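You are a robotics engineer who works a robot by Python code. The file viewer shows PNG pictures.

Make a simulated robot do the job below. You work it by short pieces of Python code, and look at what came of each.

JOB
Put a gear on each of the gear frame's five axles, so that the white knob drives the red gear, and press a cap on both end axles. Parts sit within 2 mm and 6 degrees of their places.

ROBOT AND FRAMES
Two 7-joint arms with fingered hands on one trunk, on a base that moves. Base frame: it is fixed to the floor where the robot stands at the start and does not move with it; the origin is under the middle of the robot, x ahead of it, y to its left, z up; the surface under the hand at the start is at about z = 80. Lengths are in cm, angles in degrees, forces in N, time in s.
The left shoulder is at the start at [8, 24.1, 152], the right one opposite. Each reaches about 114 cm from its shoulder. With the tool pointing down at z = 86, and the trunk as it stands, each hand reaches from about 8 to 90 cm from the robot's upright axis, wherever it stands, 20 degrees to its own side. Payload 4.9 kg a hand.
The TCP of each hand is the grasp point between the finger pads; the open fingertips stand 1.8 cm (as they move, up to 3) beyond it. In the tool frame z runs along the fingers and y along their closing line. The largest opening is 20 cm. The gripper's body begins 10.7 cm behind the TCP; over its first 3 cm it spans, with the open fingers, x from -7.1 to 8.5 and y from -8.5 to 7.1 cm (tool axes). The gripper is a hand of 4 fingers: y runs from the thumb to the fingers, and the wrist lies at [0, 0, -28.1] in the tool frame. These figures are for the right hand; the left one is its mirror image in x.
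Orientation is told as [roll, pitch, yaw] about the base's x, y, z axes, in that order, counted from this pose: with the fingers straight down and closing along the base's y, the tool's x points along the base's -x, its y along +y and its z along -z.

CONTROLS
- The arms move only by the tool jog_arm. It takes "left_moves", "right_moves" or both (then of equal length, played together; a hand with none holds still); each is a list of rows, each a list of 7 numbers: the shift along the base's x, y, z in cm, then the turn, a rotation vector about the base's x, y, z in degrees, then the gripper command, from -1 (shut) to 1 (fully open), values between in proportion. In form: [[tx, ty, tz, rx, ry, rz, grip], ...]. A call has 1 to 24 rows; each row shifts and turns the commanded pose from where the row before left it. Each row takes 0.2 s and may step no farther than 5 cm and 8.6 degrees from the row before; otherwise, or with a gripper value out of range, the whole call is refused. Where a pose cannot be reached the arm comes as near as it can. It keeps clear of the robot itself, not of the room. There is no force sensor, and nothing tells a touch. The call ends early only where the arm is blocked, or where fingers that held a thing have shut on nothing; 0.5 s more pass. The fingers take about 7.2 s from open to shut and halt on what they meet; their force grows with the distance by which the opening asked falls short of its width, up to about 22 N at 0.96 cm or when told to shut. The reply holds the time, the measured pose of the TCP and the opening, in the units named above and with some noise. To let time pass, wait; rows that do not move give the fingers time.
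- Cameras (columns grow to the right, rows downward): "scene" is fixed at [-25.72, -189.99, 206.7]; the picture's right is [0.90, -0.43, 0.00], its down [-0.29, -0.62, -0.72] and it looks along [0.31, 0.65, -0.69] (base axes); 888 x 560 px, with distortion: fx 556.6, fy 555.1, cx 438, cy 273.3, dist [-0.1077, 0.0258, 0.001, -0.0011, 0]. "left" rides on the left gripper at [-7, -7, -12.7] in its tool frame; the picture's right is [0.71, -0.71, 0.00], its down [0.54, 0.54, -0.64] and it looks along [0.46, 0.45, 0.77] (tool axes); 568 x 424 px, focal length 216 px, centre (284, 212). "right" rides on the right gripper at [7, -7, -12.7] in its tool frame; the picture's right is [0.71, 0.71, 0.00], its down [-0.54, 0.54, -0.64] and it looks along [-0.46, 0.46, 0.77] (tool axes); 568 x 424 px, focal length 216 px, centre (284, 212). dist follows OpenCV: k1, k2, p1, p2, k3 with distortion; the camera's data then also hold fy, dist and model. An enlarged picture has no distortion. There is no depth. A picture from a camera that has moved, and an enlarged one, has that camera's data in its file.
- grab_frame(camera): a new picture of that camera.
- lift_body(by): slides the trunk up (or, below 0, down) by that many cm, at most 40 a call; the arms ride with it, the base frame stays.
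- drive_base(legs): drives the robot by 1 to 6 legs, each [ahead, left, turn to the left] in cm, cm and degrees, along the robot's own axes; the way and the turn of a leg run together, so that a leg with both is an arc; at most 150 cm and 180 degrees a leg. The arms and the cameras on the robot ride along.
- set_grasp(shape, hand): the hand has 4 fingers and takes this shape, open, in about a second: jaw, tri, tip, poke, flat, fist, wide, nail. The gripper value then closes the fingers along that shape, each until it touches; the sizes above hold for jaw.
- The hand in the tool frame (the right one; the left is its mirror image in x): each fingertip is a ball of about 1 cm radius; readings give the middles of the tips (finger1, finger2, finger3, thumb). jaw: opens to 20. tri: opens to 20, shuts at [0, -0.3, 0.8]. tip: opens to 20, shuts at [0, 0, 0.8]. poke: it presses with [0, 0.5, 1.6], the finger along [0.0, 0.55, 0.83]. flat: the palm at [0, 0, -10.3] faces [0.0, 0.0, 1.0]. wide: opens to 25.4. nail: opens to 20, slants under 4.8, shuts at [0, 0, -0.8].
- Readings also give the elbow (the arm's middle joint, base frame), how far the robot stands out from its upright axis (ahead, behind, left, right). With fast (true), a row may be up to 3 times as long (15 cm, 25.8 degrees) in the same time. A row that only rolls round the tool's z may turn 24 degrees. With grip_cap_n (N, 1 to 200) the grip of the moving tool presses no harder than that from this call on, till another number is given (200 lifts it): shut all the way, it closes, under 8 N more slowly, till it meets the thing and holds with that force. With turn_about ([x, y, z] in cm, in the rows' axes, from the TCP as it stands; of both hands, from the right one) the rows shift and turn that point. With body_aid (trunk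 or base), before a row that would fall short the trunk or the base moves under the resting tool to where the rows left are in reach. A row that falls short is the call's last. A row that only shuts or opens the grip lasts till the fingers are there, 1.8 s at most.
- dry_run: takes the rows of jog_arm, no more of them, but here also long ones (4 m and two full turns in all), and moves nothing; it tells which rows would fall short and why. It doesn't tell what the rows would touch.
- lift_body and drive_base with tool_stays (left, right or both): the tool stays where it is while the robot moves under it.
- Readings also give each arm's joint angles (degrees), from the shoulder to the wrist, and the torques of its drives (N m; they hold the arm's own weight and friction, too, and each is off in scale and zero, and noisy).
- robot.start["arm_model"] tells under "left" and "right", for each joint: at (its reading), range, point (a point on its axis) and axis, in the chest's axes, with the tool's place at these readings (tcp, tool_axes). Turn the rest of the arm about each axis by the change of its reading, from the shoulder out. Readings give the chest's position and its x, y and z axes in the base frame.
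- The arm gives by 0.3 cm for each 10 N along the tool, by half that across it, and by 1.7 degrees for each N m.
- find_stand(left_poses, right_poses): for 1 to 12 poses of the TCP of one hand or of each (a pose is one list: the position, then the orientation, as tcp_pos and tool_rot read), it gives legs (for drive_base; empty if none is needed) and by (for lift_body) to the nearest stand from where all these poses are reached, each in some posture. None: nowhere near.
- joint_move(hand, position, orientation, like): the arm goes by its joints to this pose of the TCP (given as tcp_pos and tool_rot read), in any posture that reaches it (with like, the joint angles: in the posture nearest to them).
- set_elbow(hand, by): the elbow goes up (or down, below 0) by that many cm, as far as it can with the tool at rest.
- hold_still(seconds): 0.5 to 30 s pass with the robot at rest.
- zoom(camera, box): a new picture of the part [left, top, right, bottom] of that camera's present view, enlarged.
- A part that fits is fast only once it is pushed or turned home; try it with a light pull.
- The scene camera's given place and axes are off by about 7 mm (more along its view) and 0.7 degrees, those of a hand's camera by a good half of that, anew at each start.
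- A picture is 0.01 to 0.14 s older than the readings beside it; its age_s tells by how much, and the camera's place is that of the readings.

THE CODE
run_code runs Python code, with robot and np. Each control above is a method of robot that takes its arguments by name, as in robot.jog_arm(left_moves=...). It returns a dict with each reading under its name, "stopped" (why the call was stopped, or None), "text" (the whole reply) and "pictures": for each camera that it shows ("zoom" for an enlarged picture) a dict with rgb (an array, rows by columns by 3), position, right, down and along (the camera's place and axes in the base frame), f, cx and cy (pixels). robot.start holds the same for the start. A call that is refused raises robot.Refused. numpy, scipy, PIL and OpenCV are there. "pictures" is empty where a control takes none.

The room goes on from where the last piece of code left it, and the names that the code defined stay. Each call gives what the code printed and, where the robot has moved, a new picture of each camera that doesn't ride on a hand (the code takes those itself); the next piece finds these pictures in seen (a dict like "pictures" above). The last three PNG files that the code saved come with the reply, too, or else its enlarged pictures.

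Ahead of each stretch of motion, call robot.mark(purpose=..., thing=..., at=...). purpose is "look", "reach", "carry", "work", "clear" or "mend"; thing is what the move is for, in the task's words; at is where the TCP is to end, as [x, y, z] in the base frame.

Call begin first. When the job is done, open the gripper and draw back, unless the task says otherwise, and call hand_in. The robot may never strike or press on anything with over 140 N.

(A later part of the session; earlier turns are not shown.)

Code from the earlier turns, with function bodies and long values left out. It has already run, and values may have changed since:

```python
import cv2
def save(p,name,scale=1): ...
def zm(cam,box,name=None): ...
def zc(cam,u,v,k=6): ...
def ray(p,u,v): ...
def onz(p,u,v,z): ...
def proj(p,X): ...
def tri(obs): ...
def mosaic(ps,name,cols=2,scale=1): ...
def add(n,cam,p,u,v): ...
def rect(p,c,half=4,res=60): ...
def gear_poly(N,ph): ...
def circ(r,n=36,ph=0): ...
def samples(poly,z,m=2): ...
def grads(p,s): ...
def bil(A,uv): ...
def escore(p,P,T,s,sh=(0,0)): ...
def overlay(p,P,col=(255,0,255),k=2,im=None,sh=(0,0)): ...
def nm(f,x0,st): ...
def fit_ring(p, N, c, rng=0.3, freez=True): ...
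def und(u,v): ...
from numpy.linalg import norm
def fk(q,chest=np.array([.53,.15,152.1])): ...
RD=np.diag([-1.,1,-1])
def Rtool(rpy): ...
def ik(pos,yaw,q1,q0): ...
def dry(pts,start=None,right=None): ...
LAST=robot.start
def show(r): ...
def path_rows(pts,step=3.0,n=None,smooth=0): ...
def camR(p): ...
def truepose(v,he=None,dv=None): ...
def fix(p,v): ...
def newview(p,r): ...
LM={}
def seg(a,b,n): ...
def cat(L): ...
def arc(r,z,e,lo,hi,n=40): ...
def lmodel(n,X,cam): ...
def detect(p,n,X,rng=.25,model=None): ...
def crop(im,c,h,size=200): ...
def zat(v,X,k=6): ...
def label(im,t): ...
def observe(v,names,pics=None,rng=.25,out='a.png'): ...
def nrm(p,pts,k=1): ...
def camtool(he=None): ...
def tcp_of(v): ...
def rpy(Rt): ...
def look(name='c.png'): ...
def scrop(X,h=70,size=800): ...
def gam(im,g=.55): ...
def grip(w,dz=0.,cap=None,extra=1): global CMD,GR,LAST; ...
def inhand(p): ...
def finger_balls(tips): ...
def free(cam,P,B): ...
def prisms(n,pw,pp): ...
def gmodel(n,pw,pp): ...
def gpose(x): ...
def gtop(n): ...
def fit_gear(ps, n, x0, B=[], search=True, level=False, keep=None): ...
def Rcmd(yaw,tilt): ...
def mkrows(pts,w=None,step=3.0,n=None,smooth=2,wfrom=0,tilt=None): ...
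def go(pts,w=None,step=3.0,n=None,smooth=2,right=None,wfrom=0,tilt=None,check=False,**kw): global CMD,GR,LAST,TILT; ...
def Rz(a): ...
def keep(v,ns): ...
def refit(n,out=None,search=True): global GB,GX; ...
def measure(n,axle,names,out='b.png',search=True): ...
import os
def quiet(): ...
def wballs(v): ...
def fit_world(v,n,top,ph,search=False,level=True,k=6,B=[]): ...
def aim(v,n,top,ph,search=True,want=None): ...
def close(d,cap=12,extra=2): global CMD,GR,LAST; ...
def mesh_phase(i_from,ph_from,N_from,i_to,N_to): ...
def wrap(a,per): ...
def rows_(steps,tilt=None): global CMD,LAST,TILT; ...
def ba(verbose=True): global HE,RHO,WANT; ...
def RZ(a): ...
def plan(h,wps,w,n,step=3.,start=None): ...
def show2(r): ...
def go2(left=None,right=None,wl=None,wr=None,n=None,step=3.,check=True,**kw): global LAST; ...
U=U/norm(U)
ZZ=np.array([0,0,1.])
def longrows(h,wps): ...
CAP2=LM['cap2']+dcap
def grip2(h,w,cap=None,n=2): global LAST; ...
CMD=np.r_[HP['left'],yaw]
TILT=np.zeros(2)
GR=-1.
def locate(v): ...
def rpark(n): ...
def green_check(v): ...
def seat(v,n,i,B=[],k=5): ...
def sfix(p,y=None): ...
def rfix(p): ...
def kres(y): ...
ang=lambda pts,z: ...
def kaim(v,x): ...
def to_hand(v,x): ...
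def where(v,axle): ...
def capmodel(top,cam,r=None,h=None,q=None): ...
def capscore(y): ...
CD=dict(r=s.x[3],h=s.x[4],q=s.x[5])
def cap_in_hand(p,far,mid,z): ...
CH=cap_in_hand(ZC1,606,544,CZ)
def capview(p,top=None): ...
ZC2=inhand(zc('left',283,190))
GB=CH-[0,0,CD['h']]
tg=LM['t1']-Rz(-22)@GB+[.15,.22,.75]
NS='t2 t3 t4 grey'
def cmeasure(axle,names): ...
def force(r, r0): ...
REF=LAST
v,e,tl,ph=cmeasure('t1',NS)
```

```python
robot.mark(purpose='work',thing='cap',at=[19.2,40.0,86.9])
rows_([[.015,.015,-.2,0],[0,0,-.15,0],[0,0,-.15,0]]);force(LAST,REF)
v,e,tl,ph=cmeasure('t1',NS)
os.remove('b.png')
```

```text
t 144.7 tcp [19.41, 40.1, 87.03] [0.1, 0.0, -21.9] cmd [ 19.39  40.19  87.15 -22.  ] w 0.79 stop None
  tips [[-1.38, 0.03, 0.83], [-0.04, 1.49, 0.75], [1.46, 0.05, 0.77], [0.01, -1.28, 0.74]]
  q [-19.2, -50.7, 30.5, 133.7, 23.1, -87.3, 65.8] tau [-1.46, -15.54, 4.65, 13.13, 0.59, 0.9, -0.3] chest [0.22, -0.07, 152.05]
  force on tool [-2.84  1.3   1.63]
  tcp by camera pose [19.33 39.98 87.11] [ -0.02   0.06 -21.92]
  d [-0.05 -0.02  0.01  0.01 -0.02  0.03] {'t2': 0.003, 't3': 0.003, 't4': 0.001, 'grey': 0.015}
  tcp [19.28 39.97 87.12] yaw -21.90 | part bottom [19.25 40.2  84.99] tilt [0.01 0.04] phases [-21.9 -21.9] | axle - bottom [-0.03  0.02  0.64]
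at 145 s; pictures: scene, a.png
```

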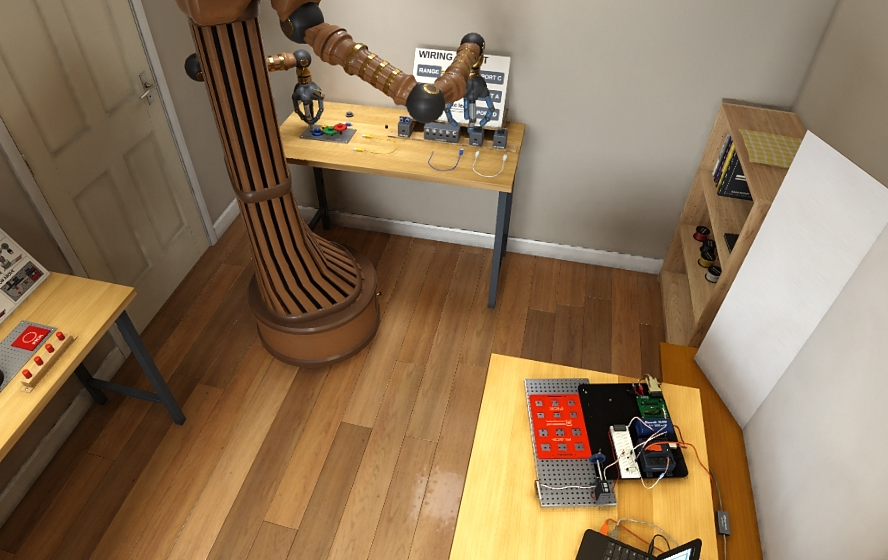

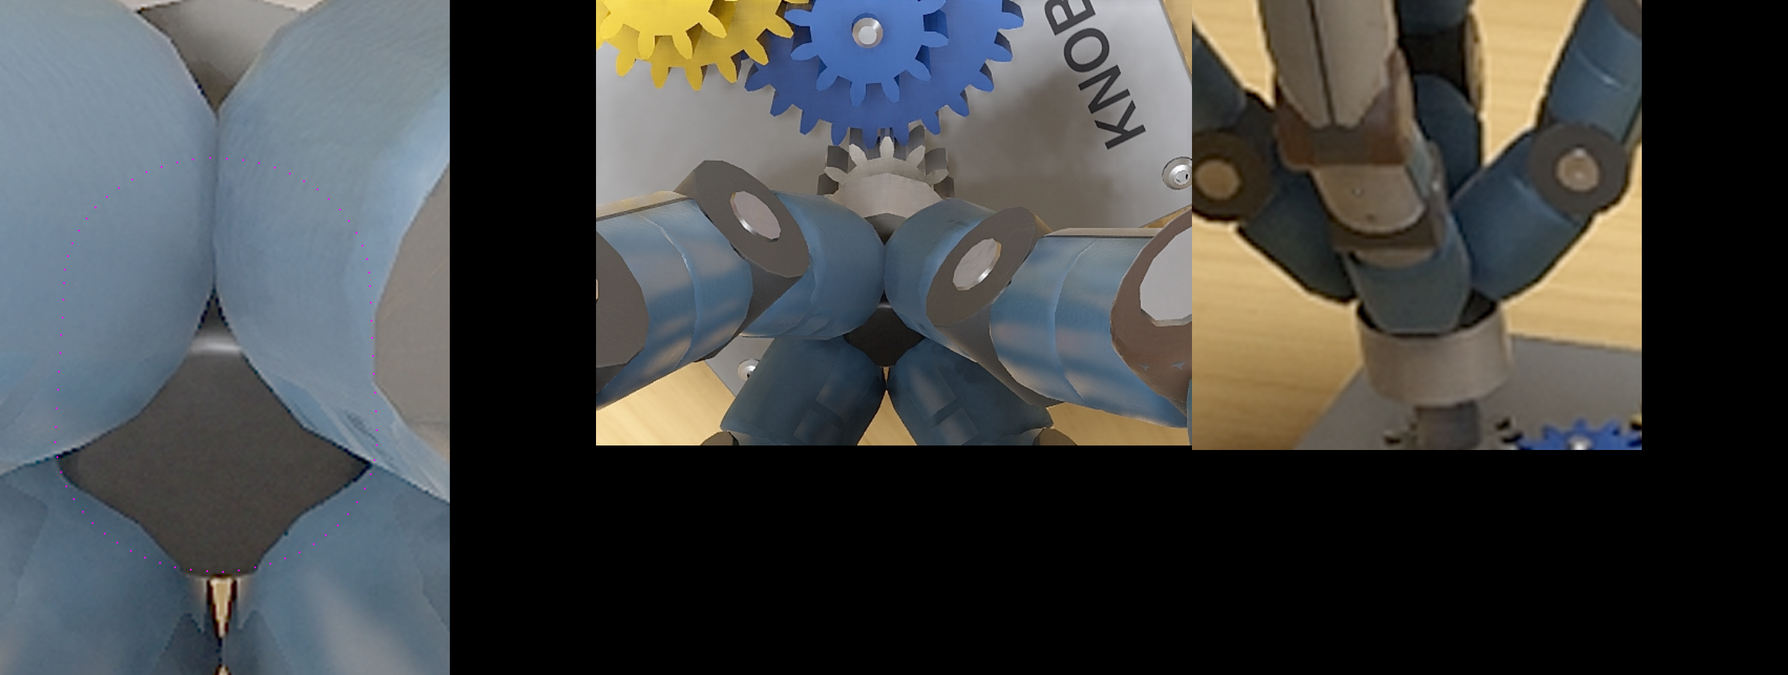

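```python
def rows_(steps,tilt=None,**kw):
    global CMD,LAST,TILT
    rows=[];T1=TILT if tilt is None else np.array(tilt);y=CMD[3];T=TILT
    for s in steps:
        rv=np.degrees((Rcmd(y+s[3],T1)*Rcmd(y,T).inv()).as_rotvec());y+=s[3];T=T1
        rows.append([*map(float,s[:3]),*map(float,rv),float(GR)])
    LAST=robot.jog_arm(left_moves=rows,**kw);CMD=CMD+np.sum(steps,0);TILT=T1;show(LAST)
    if LAST['stopped']: print(LAST['text'])
rows_([[-.03,0,-.15,0],[0,0,-.2,0],[0,0,-.2,0]],grip_cap_n=14);force(LAST,REF)
v,e,tl,ph=cmeasure('t1',NS)
os.remove('b.png')
```

```text
t 145.6 tcp [19.29, 39.96, 86.74] [0.1, -0.1, -21.9] cmd [ 19.36  40.19  86.6  -22.  ] w 0.82 stop None
  tips [[-1.24, 0.05, 0.83], [0.1, 1.38, 0.77], [1.46, 0.05, 0.77], [0.01, -1.28, 0.74]]
  q [-19.1, -50.7, 30.3, 133.2, 23.0, -86.7, 65.5] tau [-0.91, -18.34, 3.98, 9.35, 0.63, 0.22, -0.27] chest [0.27, -0.09, 151.93]
  force on tool [-0.21  0.93  8.5 ]
  tcp by camera pose [19.25 39.98 86.65] [  0.09  -0.09 -21.93]
  d [-0.   -0.    0.13  0.01 -0.02  0.  ] {'t2': 0.002, 't3': 0.002, 't4': 0.002, 'grey': 0.009}
  tcp [19.25 39.98 86.79] yaw -21.93 | part bottom [19.23 40.22 84.66] tilt [ 0.06 -0.14] phases [-21.93 -21.93] | axle - bottom [-0.01  0.    0.97]
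at 146 s; pictures: scene, a.png
```

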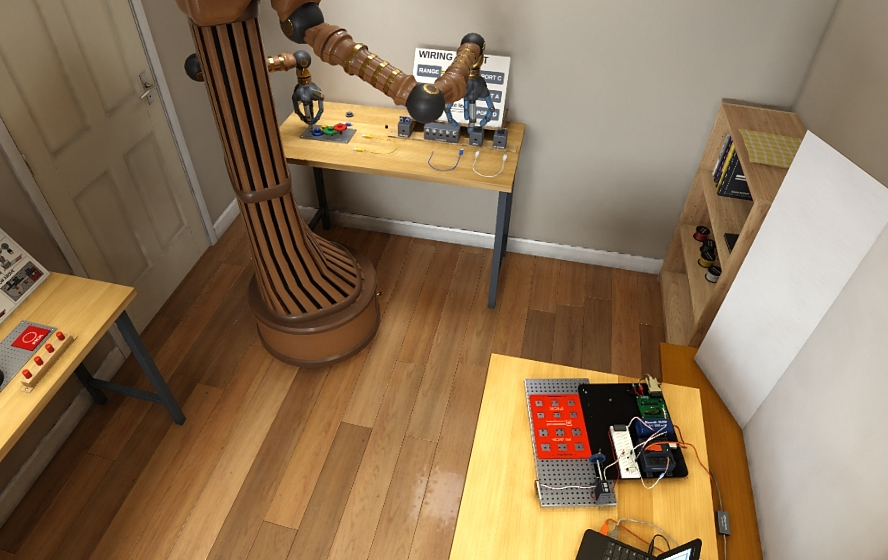

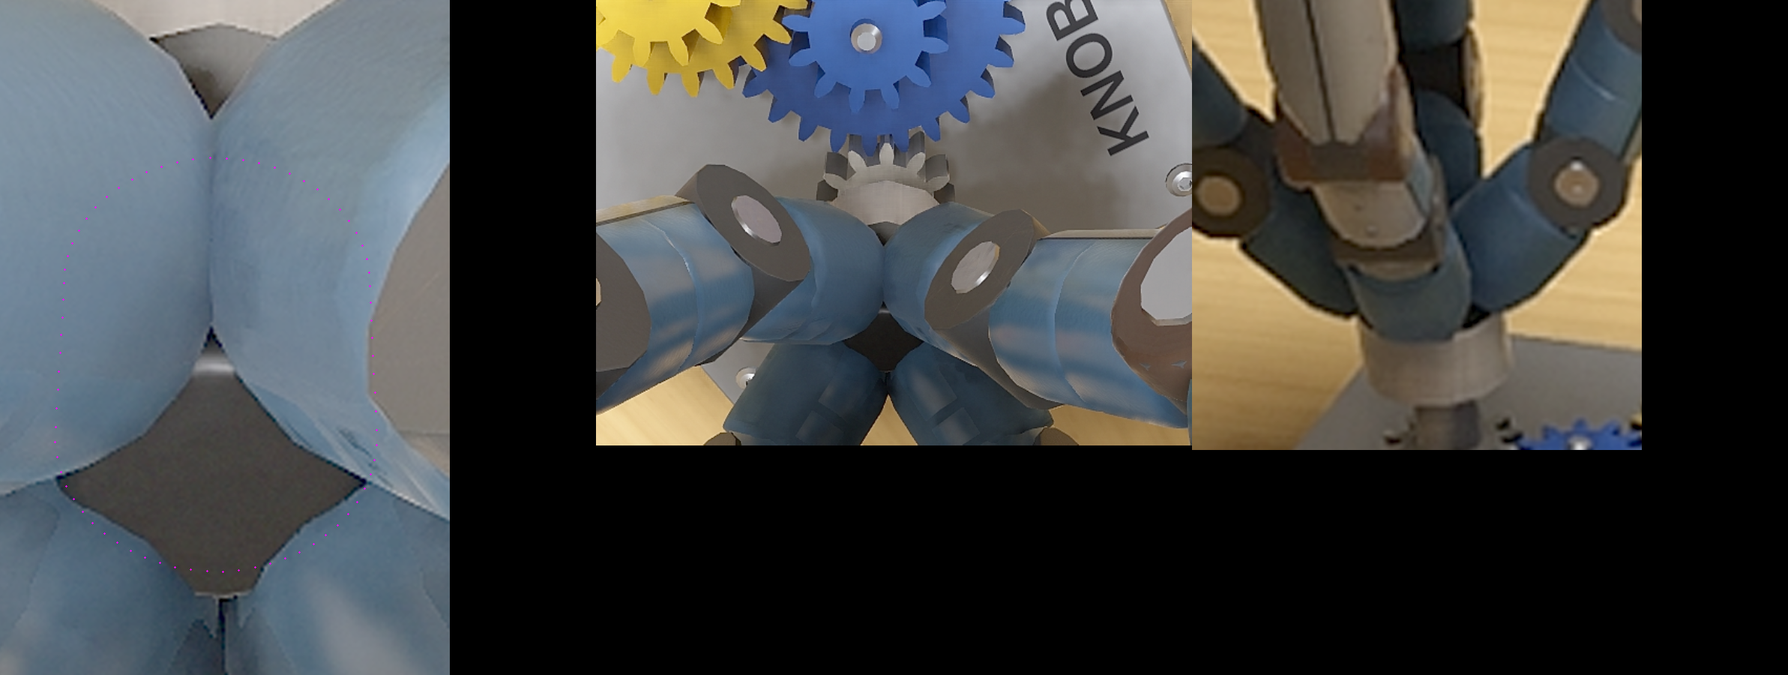

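```python
def cap_depth(v,axle):
    # cap top height from its far edge, with the cap on the axle's line
    p=fix(zc('left',283,190),v);best=[]
    for z in np.arange(.1,1.6,.01):
        top=LM[axle]+[0,0,z];P,T=capmodel(top,p['position']);best.append((escore(p,P[14:16]+top,T[14:16],1.0),z))
    s,z=max(best);print('  cap top over tip %.2f, depth %.2f (score %.2f)'%(z,CD['h']-z,s));return CD['h']-z
cap_depth(v,'t1')
rows_([[0,0,.25,0],[0,0,.2,0],[0,0,.2,0]]);force(LAST,REF)
v,e,tl,ph=cmeasure('t1',NS);cap_depth(v,'t1')
os.remove('b.png')
```

```text
cap top over tip 0.45, depth 0.83 (score 0.69)
t 146.2 tcp [19.22, 40.07, 86.81] [0.0, -0.1, -21.9] cmd [ 19.36  40.19  87.25 -22.  ] w 0.77 stop None
  tips [[-1.24, 0.05, 0.83], [0.1, 1.38, 0.77], [1.46, 0.05, 0.77], [0.01, -1.28, 0.74]]
  q [-19.0, -50.7, 30.4, 133.4, 23.1, -87.0, 65.5] tau [-0.68, -17.76, 5.96, 14.71, 0.41, 0.16, -0.31] chest [0.29, -0.02, 151.96]
  force on tool [ 0.16  0.55 -5.4 ]
  tcp by camera pose [19.3  40.   86.77] [ -0.04  -0.14 -21.84]
  d [-0.06 -0.01  0.12  0.01 -0.   -0.04] {'t2': 0.004, 't3': 0.001, 't4': 0.005, 'grey': 0.006}
  tcp [19.25 39.99 86.9 ] yaw -21.88 | part bottom [19.23 40.22 84.77] tilt [-0.08 -0.12] phases [-21.88 -21.88] | axle - bottom [-0.   -0.01  0.86]
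  cap top over tip 0.46, depth 0.82 (score 0.95)
at 146 s; pictures: scene, a.png
```

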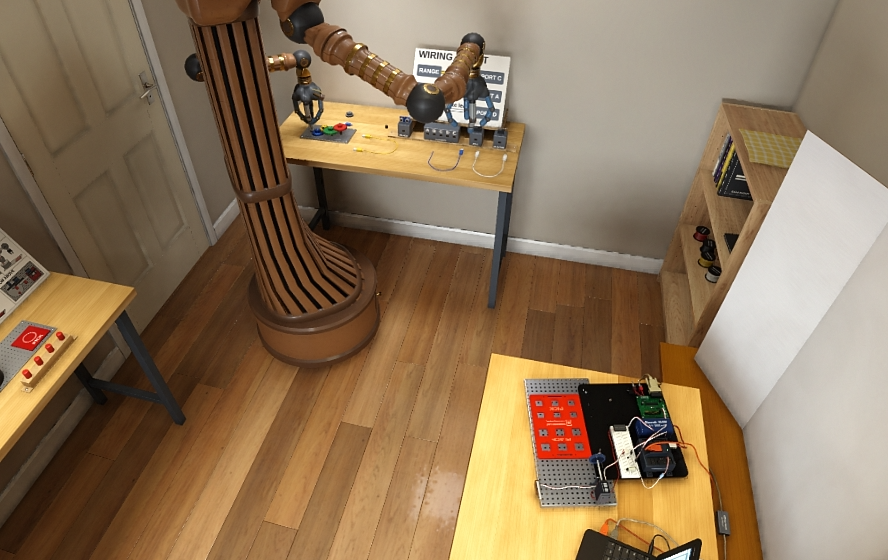

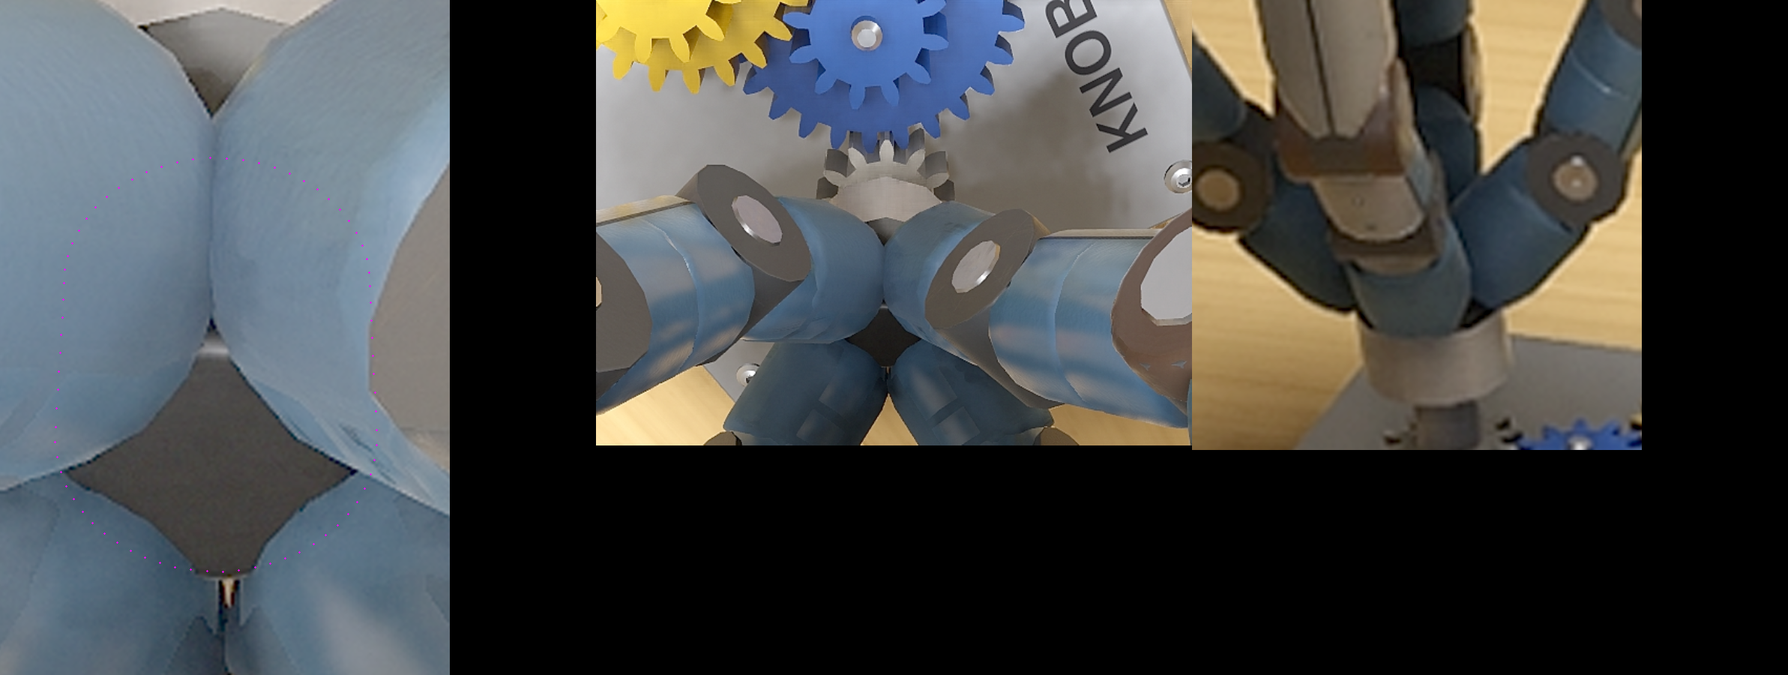

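```python
robot.mark(purpose='clear',thing='cap',at=[19.8,39.9,90.3])
r=grip(2.3,dz=-.15,extra=1)
r=go([CMD+[0,0,2,0],[19.8,39.9,90.3,-23]],step=1.5)
v=look(None);observe(v,NS.split(),rng=.25,out=None);locate(v)
def fit_cap(v,top,free_='z'):
    p=zat(v,top-.6*ZZ);B=wballs(v)
    mk=(lambda y:top+[0,0,y[0]]) if free_=='z' else (lambda y:top+[y[0],y[1],0])
    def f(y,s):
        c=mk(y);P,T=capmodel(c,p['position']);P=P+c;m=free(p['position'],P,B);return -escore(p,P[m],T[m],s) if m.sum()>8 else 0
    g=np.arange(-.5,.51,.04);y=min(([a] for a in g) if free_=='z' else ([a,b] for a in g for b in g),key=lambda y:f(y,2.0))
    r=nm(lambda y:f(y,1.0),y,[.02]*len(y));c=mk(r.x);P,T=capmodel(c,p['position']);print('  cap top',c,'score %.2f'%-r.fun)
    return c,overlay(dict(p,rgb=gam(p['rgb'],.6)),P+c)
c,im=fit_cap(v,LM['t1']+[0,0,.48]);print('depth',CD['h']-(c-LM['t1'])[2])
mosaic([im,gam(scrop(LM['t1'],55),.7)],'a.png',2,.7)
robot.mark(purpose='reach',thing='cap',at=[51.6,29.8,82.0])
r=go([[30,37.5,90.2,-48],[47,31.2,88,-83],[51.55,29.85,85.7,-83],[51.55,29.85,84.2,-83]],check=True)
v=look('c.png');c2,im=fit_cap(v,np.r_[CAP2[:2],81.2],'xy');mosaic([im],'b.png',1,.7)
```

```text
t 147.1 tcp [19.25, 39.96, 87.01] [0.1, -0.1, -21.9] cmd [ 19.36  40.19  87.1  -22.  ] w 1.55 stop None
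  tips [[-1.64, -0.04, 0.75], [0.12, 1.78, 0.78], [1.69, 0.07, 0.88], [-0.07, -1.66, 0.82]]
  q [-19.0, -50.7, 30.4, 133.5, 23.1, -87.0, 65.5] tau [-1.02, -17.58, 5.58, 12.7, 0.25, 0.03, -0.27] chest [0.28, -0.04, 151.98]
t 148.2 tcp [19.73, 39.9, 90.17] [0.1, -0.1, -22.8] cmd [ 19.8  39.9  90.3 -23. ] w 2.37 stop None
  tips [[-2.05, -0.06, 0.85], [0.08, 2.05, 0.79], [2.11, -0.08, 0.81], [0.0, -2.11, 0.76]]
  q [-19.9, -51.1, 32.3, 137.6, 24.5, -91.0, 65.9] tau [-1.07, -17.11, 5.58, 12.2, 0.2, 0.11, -0.29] chest [0.27, -0.05, 151.98]
  tcp by camera pose [19.67 39.78 90.21] [  0.1   -0.1  -22.89]
  d [-0.01  0.02 -0.01  0.    0.01  0.02] {'t2': 0.0, 't3': 0.001, 't4': 0.002, 'grey': 0.01}
  cap top [19.22 40.22 86.12] score 1.38
depth 0.7902528374459363
t 152.0 tcp [51.53, 29.61, 84.08] [0.0, 0.0, -82.9] cmd [ 51.55  29.85  84.2  -83.  ] w 2.37 stop None
  tips [[-2.05, -0.06, 0.85], [0.06, 2.15, 0.82], [2.11, -0.08, 0.81], [0.0, -2.11, 0.76]]
  q [-80.4, -14.4, 75.0, 105.2, 14.1, -100.9, 15.7] tau [0.41, -9.01, 2.8, 13.8, 0.25, 0.38, -0.15] chest [0.44, -0.18, 152.01]
  tcp by camera pose [51.28 29.59 84.08] [ -0.12   0.06 -83.03]
  cap top [51.47 29.87 81.2 ] score 1.10
at 152 s; pictures: scene, a.png, c.png, b.png
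```

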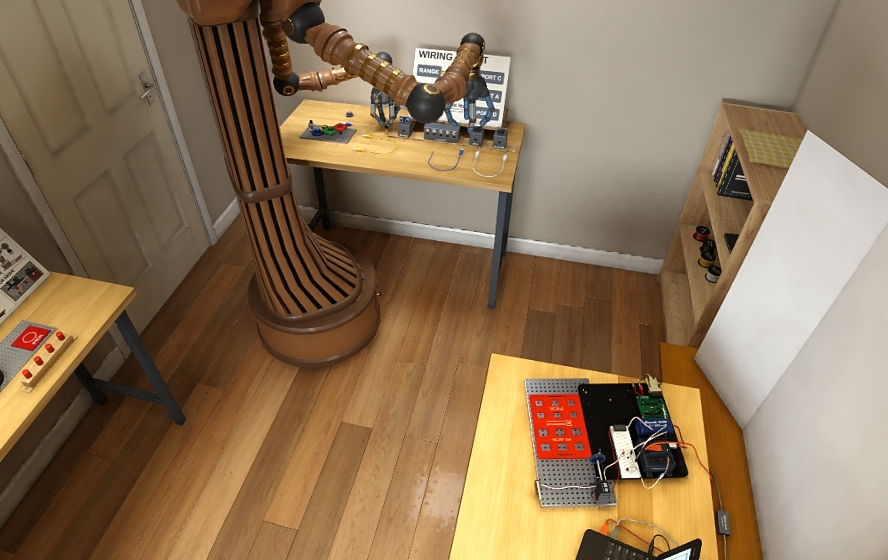

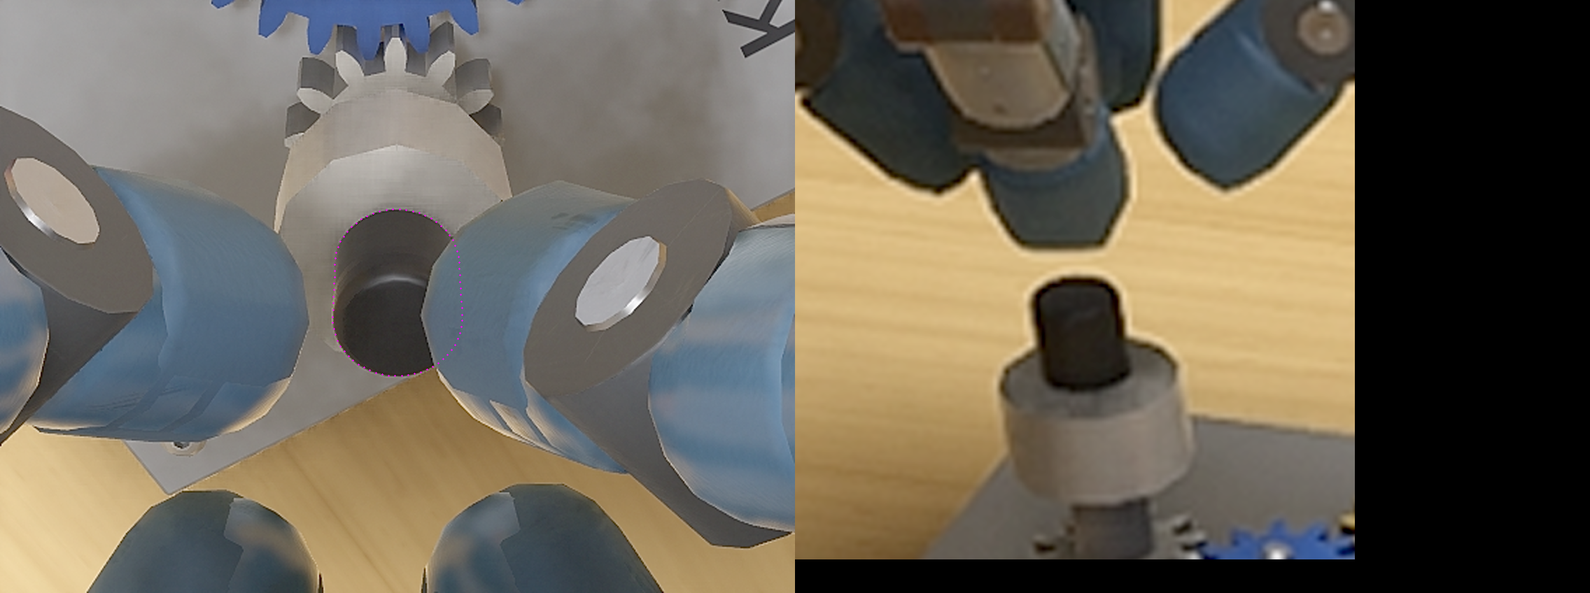

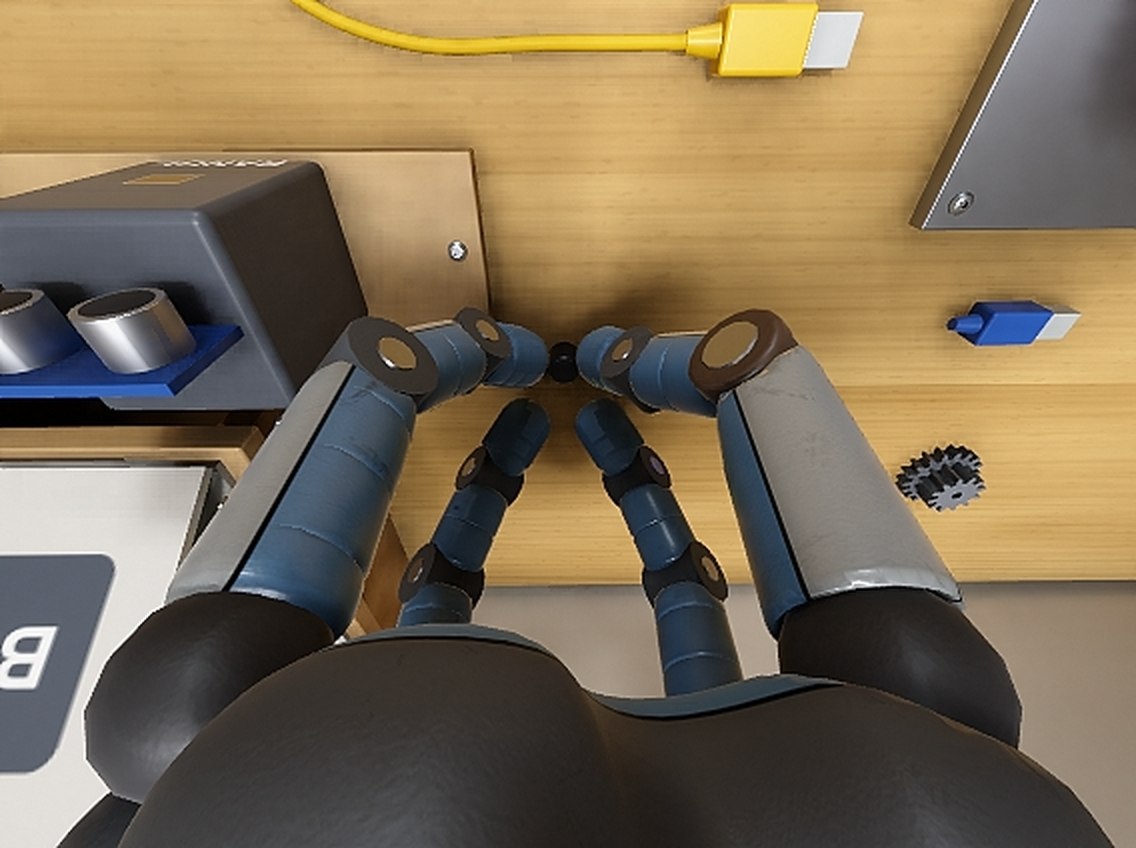

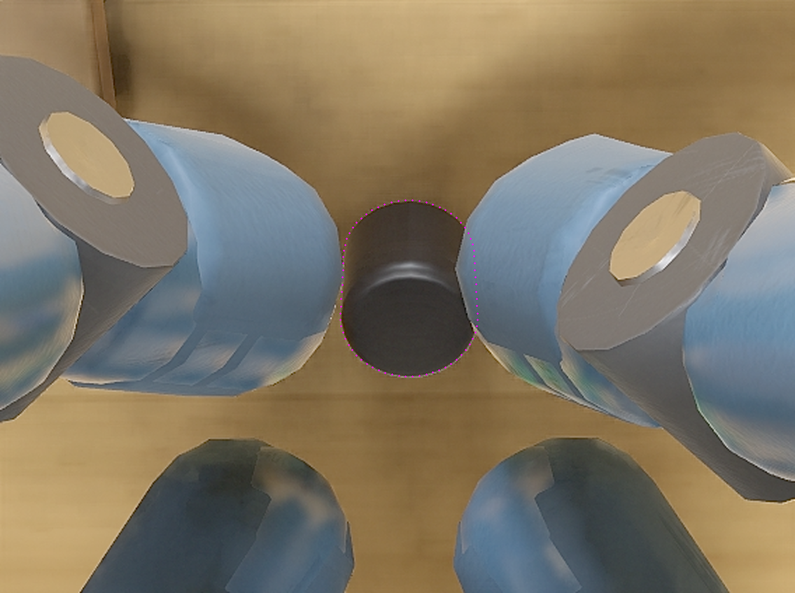

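```python
observe(v,['k3','c3','grey'],rng=.3,out=None);locate(v);c2,im=fit_cap(v,np.r_[c2[:2],81.2],'xy')
gap=(onz(fix(v['full'],v),244,150,80.75)-c2)@U;print('gap to base',gap);assert gap>2.85
t,Rt=tcp_of(v);WC=np.array([-.11,.2,-.82]);d=c2-(t+Rt@RD@WC);print(d);REF=LAST
r=go([CMD+[d[0]*.7,d[1]*.7,-.5,0],CMD+[d[0]*.7,d[1]*.7,d[2],0]],step=.7,smooth=0);force(LAST,REF)
v=look(None);observe(v,['k3','c3','grey'],rng=.3,out='b.png');locate(v);c2,im=fit_cap(v,c2,'xy')
t,Rt=tcp_of(v);d=c2-(t+Rt@RD@WC);print(t,d)
mosaic([im,gam(scrop(c2,60),.7)],'a.png',2,.6)
```

```text
d [ 0.17 -0.07  0.03  0.04 -0.01  0.03] {'k3': 0.016, 'c3': 0.063, 'grey': 0.032}
  cap top [51.65 29.81 81.2 ] score 1.10
gap to base 2.946382291057095
[ 0.02  0.15 -2.08]
t 153.3 tcp [51.47, 29.64, 82.02] [0.0, 0.1, -82.9] cmd [ 51.56  29.96  82.12 -83.  ] w 2.37 stop None
  tips [[-2.05, -0.06, 0.85], [0.06, 2.15, 0.82], [2.11, -0.08, 0.81], [0.0, -2.11, 0.76]]
  q [-79.4, -14.5, 73.5, 102.5, 13.9, -98.0, 15.5] tau [-0.82, -7.75, 4.27, 13.11, 0.24, 0.17, -0.26] chest [0.48, -0.22, 152.01]
  force on tool [ 0.31 -0.27 -0.86]
  tcp by camera pose [51.42 29.72 82.02] [ -0.17   0.16 -82.98]
  d [ 0.03 -0.1  -0.05  0.02 -0.01  0.02] {'k3': 0.012, 'c3': 0.083, 'grey': 0.016}
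  cap top [51.64 29.83 81.2 ] score 0.82
[51.45 29.62 81.98] [0.01 0.07 0.04]
at 153 s; pictures: scene, b.png, a.png
```

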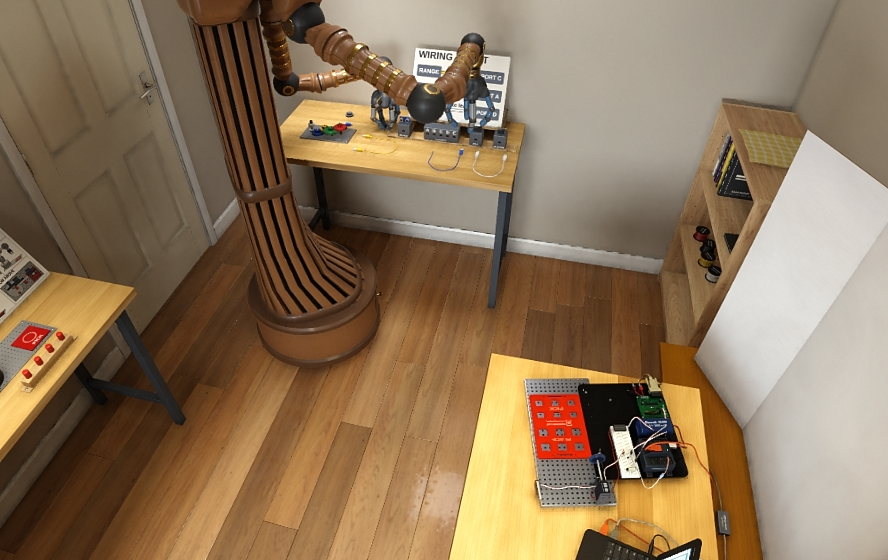

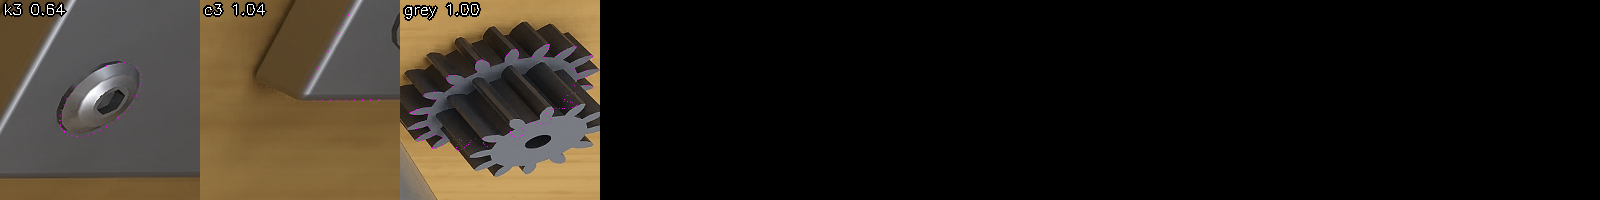

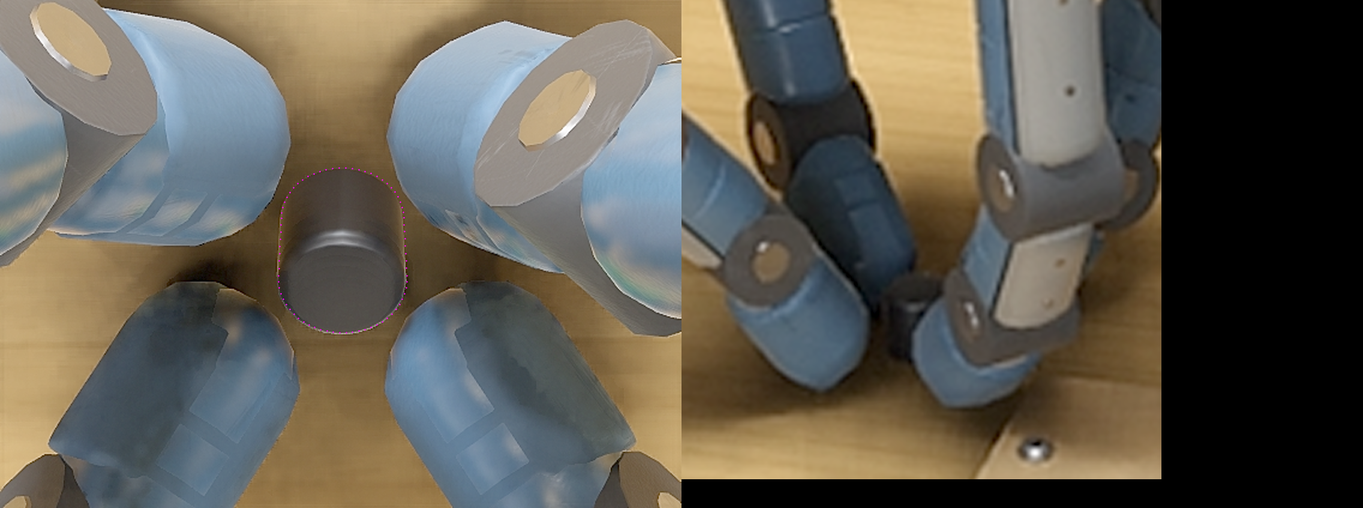

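```python
close(np.array([0,.03,-.04]),cap=8,extra=2);force(LAST,REF)
ZC3=inhand(zc('left',283,190))
v=look(None);observe(v,['k3','c3','grey'],rng=.3,out=None);locate(v);print(tcp_of(v)[0])
robot.mark(purpose='carry',thing='cap',at=[30.1,31.8,88.6])
r=go([CMD+[-.1,0,2,0]],step=.6)
ZC4=inhand(zc('left',283,190))
mosaic([capview(ZC2,CH),capview(ZC3,CH),capview(ZC4,CH)],'a.png',3)
```

```text
t 154.8 tcp [51.54, 29.62, 81.91] [0.0, 0.0, -82.9] cmd [ 51.56  29.99  82.08 -83.  ] w 1.11 stop None
  tips [[-1.37, -0.04, 0.79], [0.02, 1.38, 0.83], [1.45, 0.01, 0.85], [0.01, -1.52, 0.66]]
  q [-79.3, -14.6, 73.5, 102.5, 14.0, -98.0, 15.3] tau [-0.83, -8.02, 4.23, 12.98, 0.11, 0.09, -0.25] chest [0.48, -0.22, 152.01]
  force on tool [ 0.52 -0.53 -0.58]
  tcp by camera pose [51.52 29.84 81.96] [ -0.12   0.03 -82.95]
  d [-0.08 -0.11  0.03  0.03 -0.    0.03] {'k3': 0.013, 'c3': 0.094, 'grey': 0.024}
[51.45 29.74 82.  ]
t 156.1 tcp [51.52, 29.81, 83.88] [0.0, 0.0, -82.9] cmd [ 51.46  29.99  84.08 -83.  ] w 1.1 stop None
  tips [[-1.37, -0.04, 0.79], [0.02, 1.38, 0.83], [1.45, 0.01, 0.85], [0.01, -1.52, 0.66]]
  q [-79.4, -14.4, 74.4, 105.1, 14.0, -100.8, 15.1] tau [-1.11, -6.85, 4.71, 13.07, 0.08, -0.01, -0.29] chest [0.47, -0.2, 152.01]
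at 156 s; pictures: scene, a.png
```

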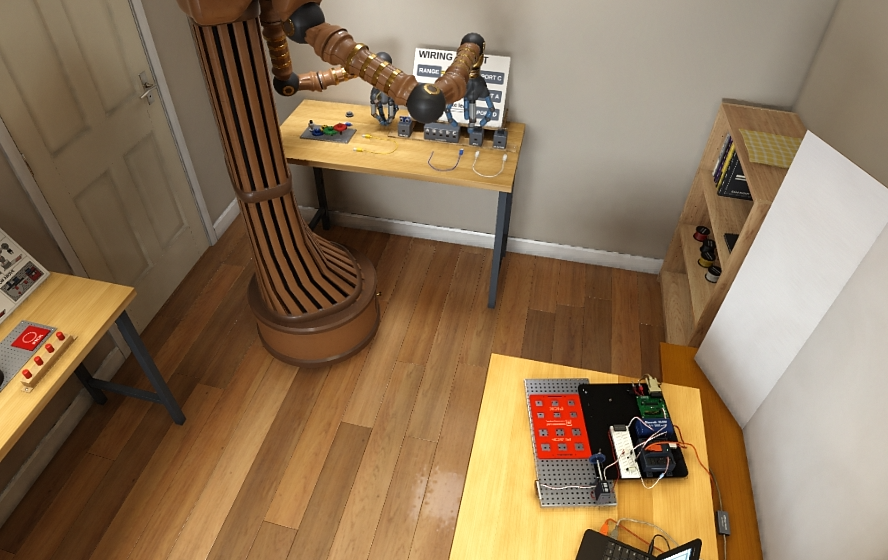

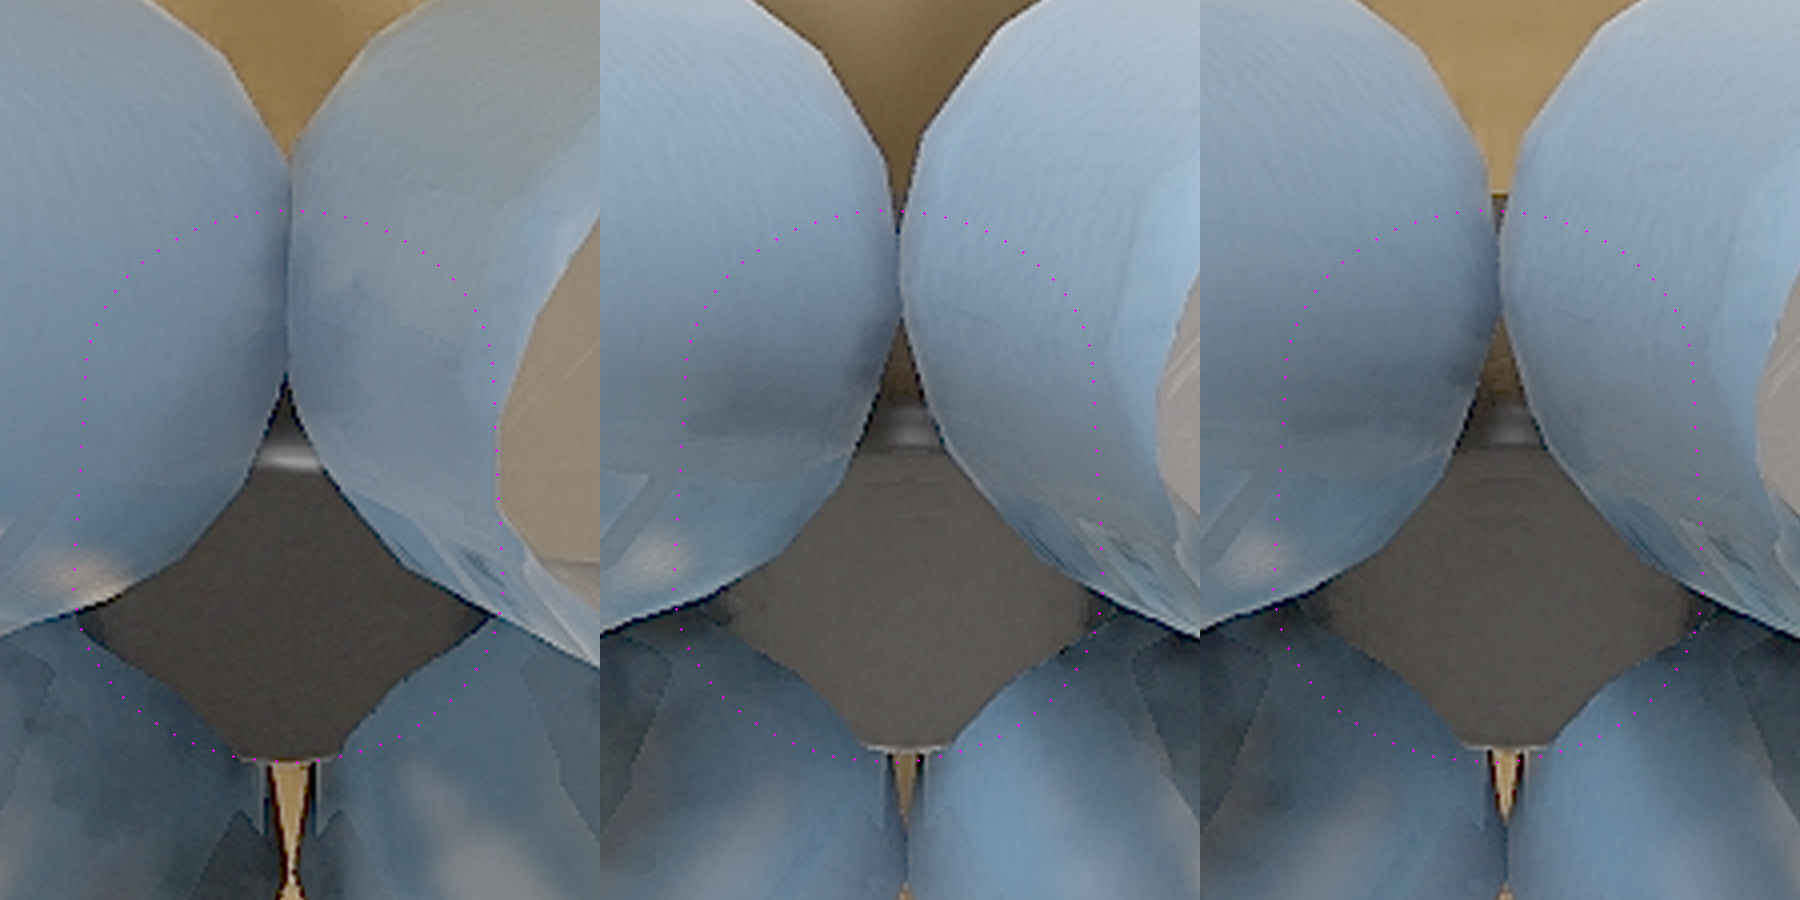

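```python
CH=cap_in_hand(ZC4,599.5,553,-.82);print(CH)
GX=np.r_[CH,0,0,0,0];GB=CH-[0,0,CD['h']];yaw=-112
tg=LM['t5']-Rz(yaw)@GB+[.08,.15,.8]
r=go([[49,30.2,86.8,-85],[37,31.3,90.1,-105],[tg[0]+1.2,tg[1],90.1,yaw],[*tg,yaw]],step=1.8,check=True)
v=look('c.png');observe(v,'t2 t3 t4 k1 k2 k3 k4 grey'.split(),rng=.3)
mosaic([capview(inhand(zc('left',283,190)),CH)],'b.png',1,.6)
```

```text
[-0.1   0.12 -0.82]
t 159.7 tcp [29.96, 31.74, 89.45] [0.1, -0.3, -111.8] cmd [  30.19   31.86   89.59 -112.  ] w 1.1 stop None
  tips [[-1.37, -0.04, 0.79], [0.02, 1.38, 0.83], [1.45, 0.01, 0.85], [-0.03, -1.38, 0.65]]
  q [-57.5, -48.3, 37.9, 133.9, 27.6, -91.8, 9.6] tau [-1.33, -16.57, 6.34, 11.97, 0.24, 0.05, -0.3] chest [0.35, 0.02, 151.94]
  tcp by camera pose [29.91 31.92 89.36] [   0.01   -0.41 -111.75]
at 160 s; pictures: scene, c.png, a.png, b.png
```

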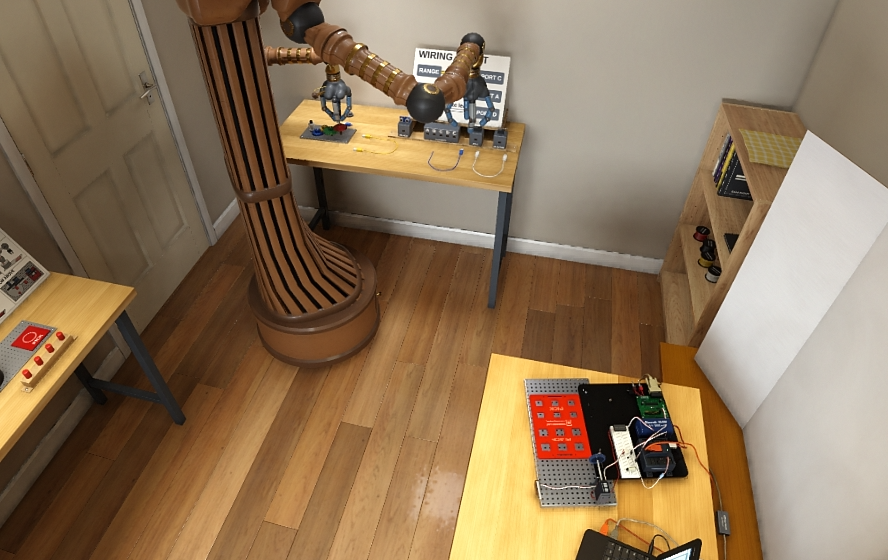

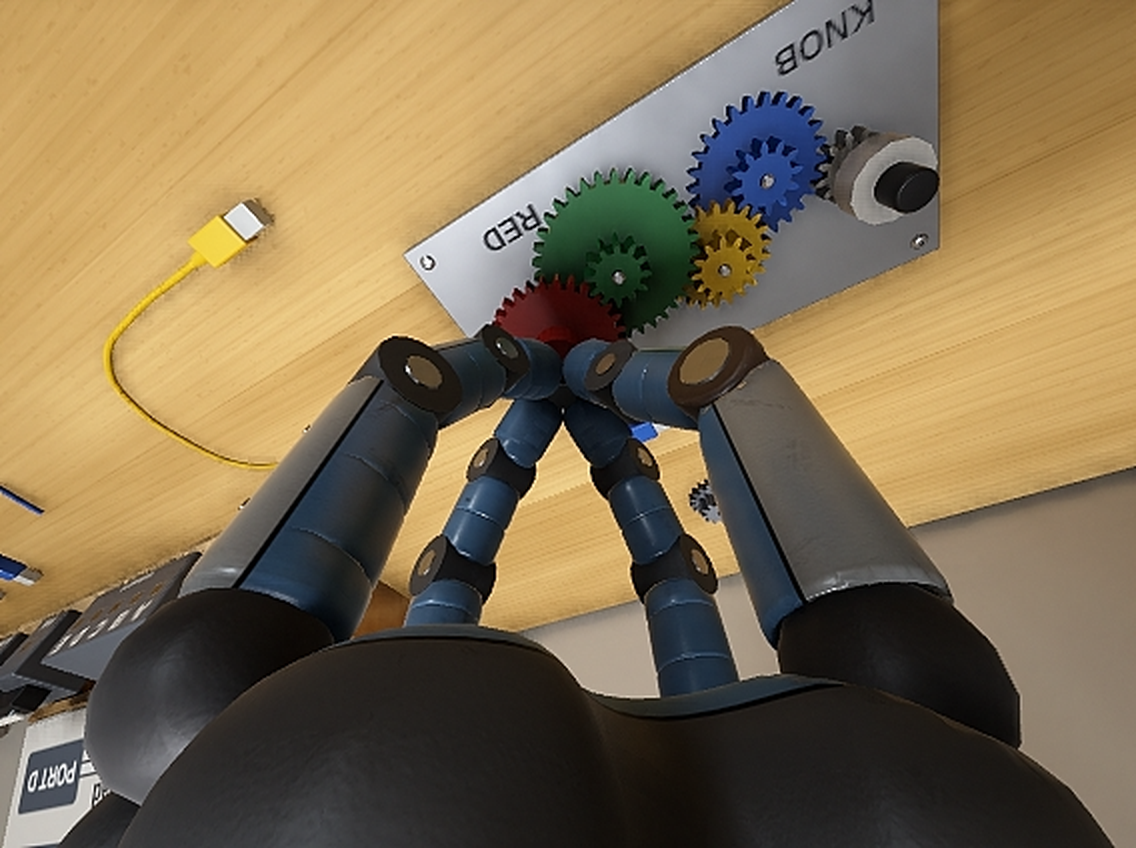

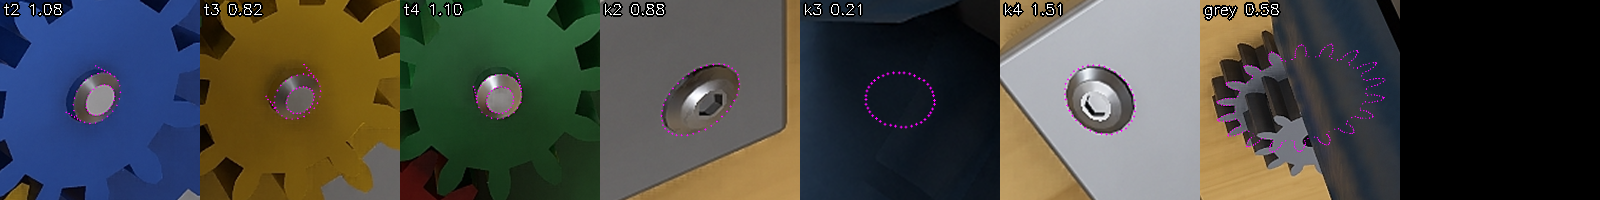

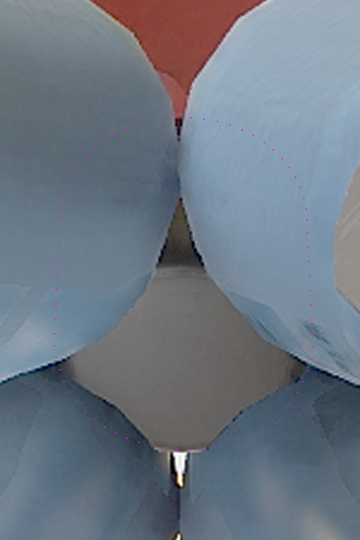

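```python
NS='t2 t3 t4 k2 k4'
keep(v,NS);locate(v);e,tl,ph=where(v,'t5');assert norm(e[:2])<.4
rows_([[e[0]*.65,e[1]*.65,-.15,0],[0,0,e[2]+.15+.2,0]],tilt=TILT-tl*.5);REF=LAST
v,e,tl,ph=cmeasure('t5',NS)
if norm(e[:2])<.09:
    rows_([[e[0]*.45,e[1]*.45,-.08,0],[0,0,-.12,0],[0,0,-.15,0]]);force(LAST,REF)
    v,e,tl,ph=cmeasure('t5',NS)
os.remove('b.png')
```

```text
d [-0.09 -0.06  0.11  0.01  0.02  0.02] {'t2': 0.003, 't3': 0.001, 't4': 0.003, 'k2': 0.011, 'k4': 0.002}
  tcp [29.83 31.86 89.46] yaw -111.73 | part bottom [29.97 31.9  87.36] tilt [-0.37  0.16] phases [-111.73 -111.73] | axle - bottom [ 0.29 -0.14 -0.67]
t 160.4 tcp [30.2, 31.65, 88.87] [0.0, 0.0, -111.7] cmd [  30.38   31.77   89.12 -112.  ] w 1.1 stop None
  tips [[-1.37, -0.04, 0.79], [0.02, 1.38, 0.83], [1.45, 0.01, 0.85], [-0.03, -1.38, 0.65]]
  q [-57.8, -47.9, 37.5, 133.3, 26.7, -91.7, 9.7] tau [-0.68, -17.1, 6.03, 12.62, 0.13, 0.17, -0.23] chest [0.38, 0.0, 151.94]
  tcp by camera pose [30.1  31.88 89.1 ] [  -0.09    0.15 -111.74]
  d [-0.08 -0.15 -0.1  -0.04 -0.    0.01] {'t2': 0.003, 't3': 0.001, 't4': 0.001, 'k2': 0.013, 'k4': 0.006}
  tcp [30.02 31.74 89.  ] yaw -111.73 | part bottom [30.16 31.79 86.9 ] tilt [0.14 0.03] phases [-111.73 -111.73] | axle - bottom [ 0.09 -0.04 -0.21]
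at 160 s; pictures: scene, a.png
```

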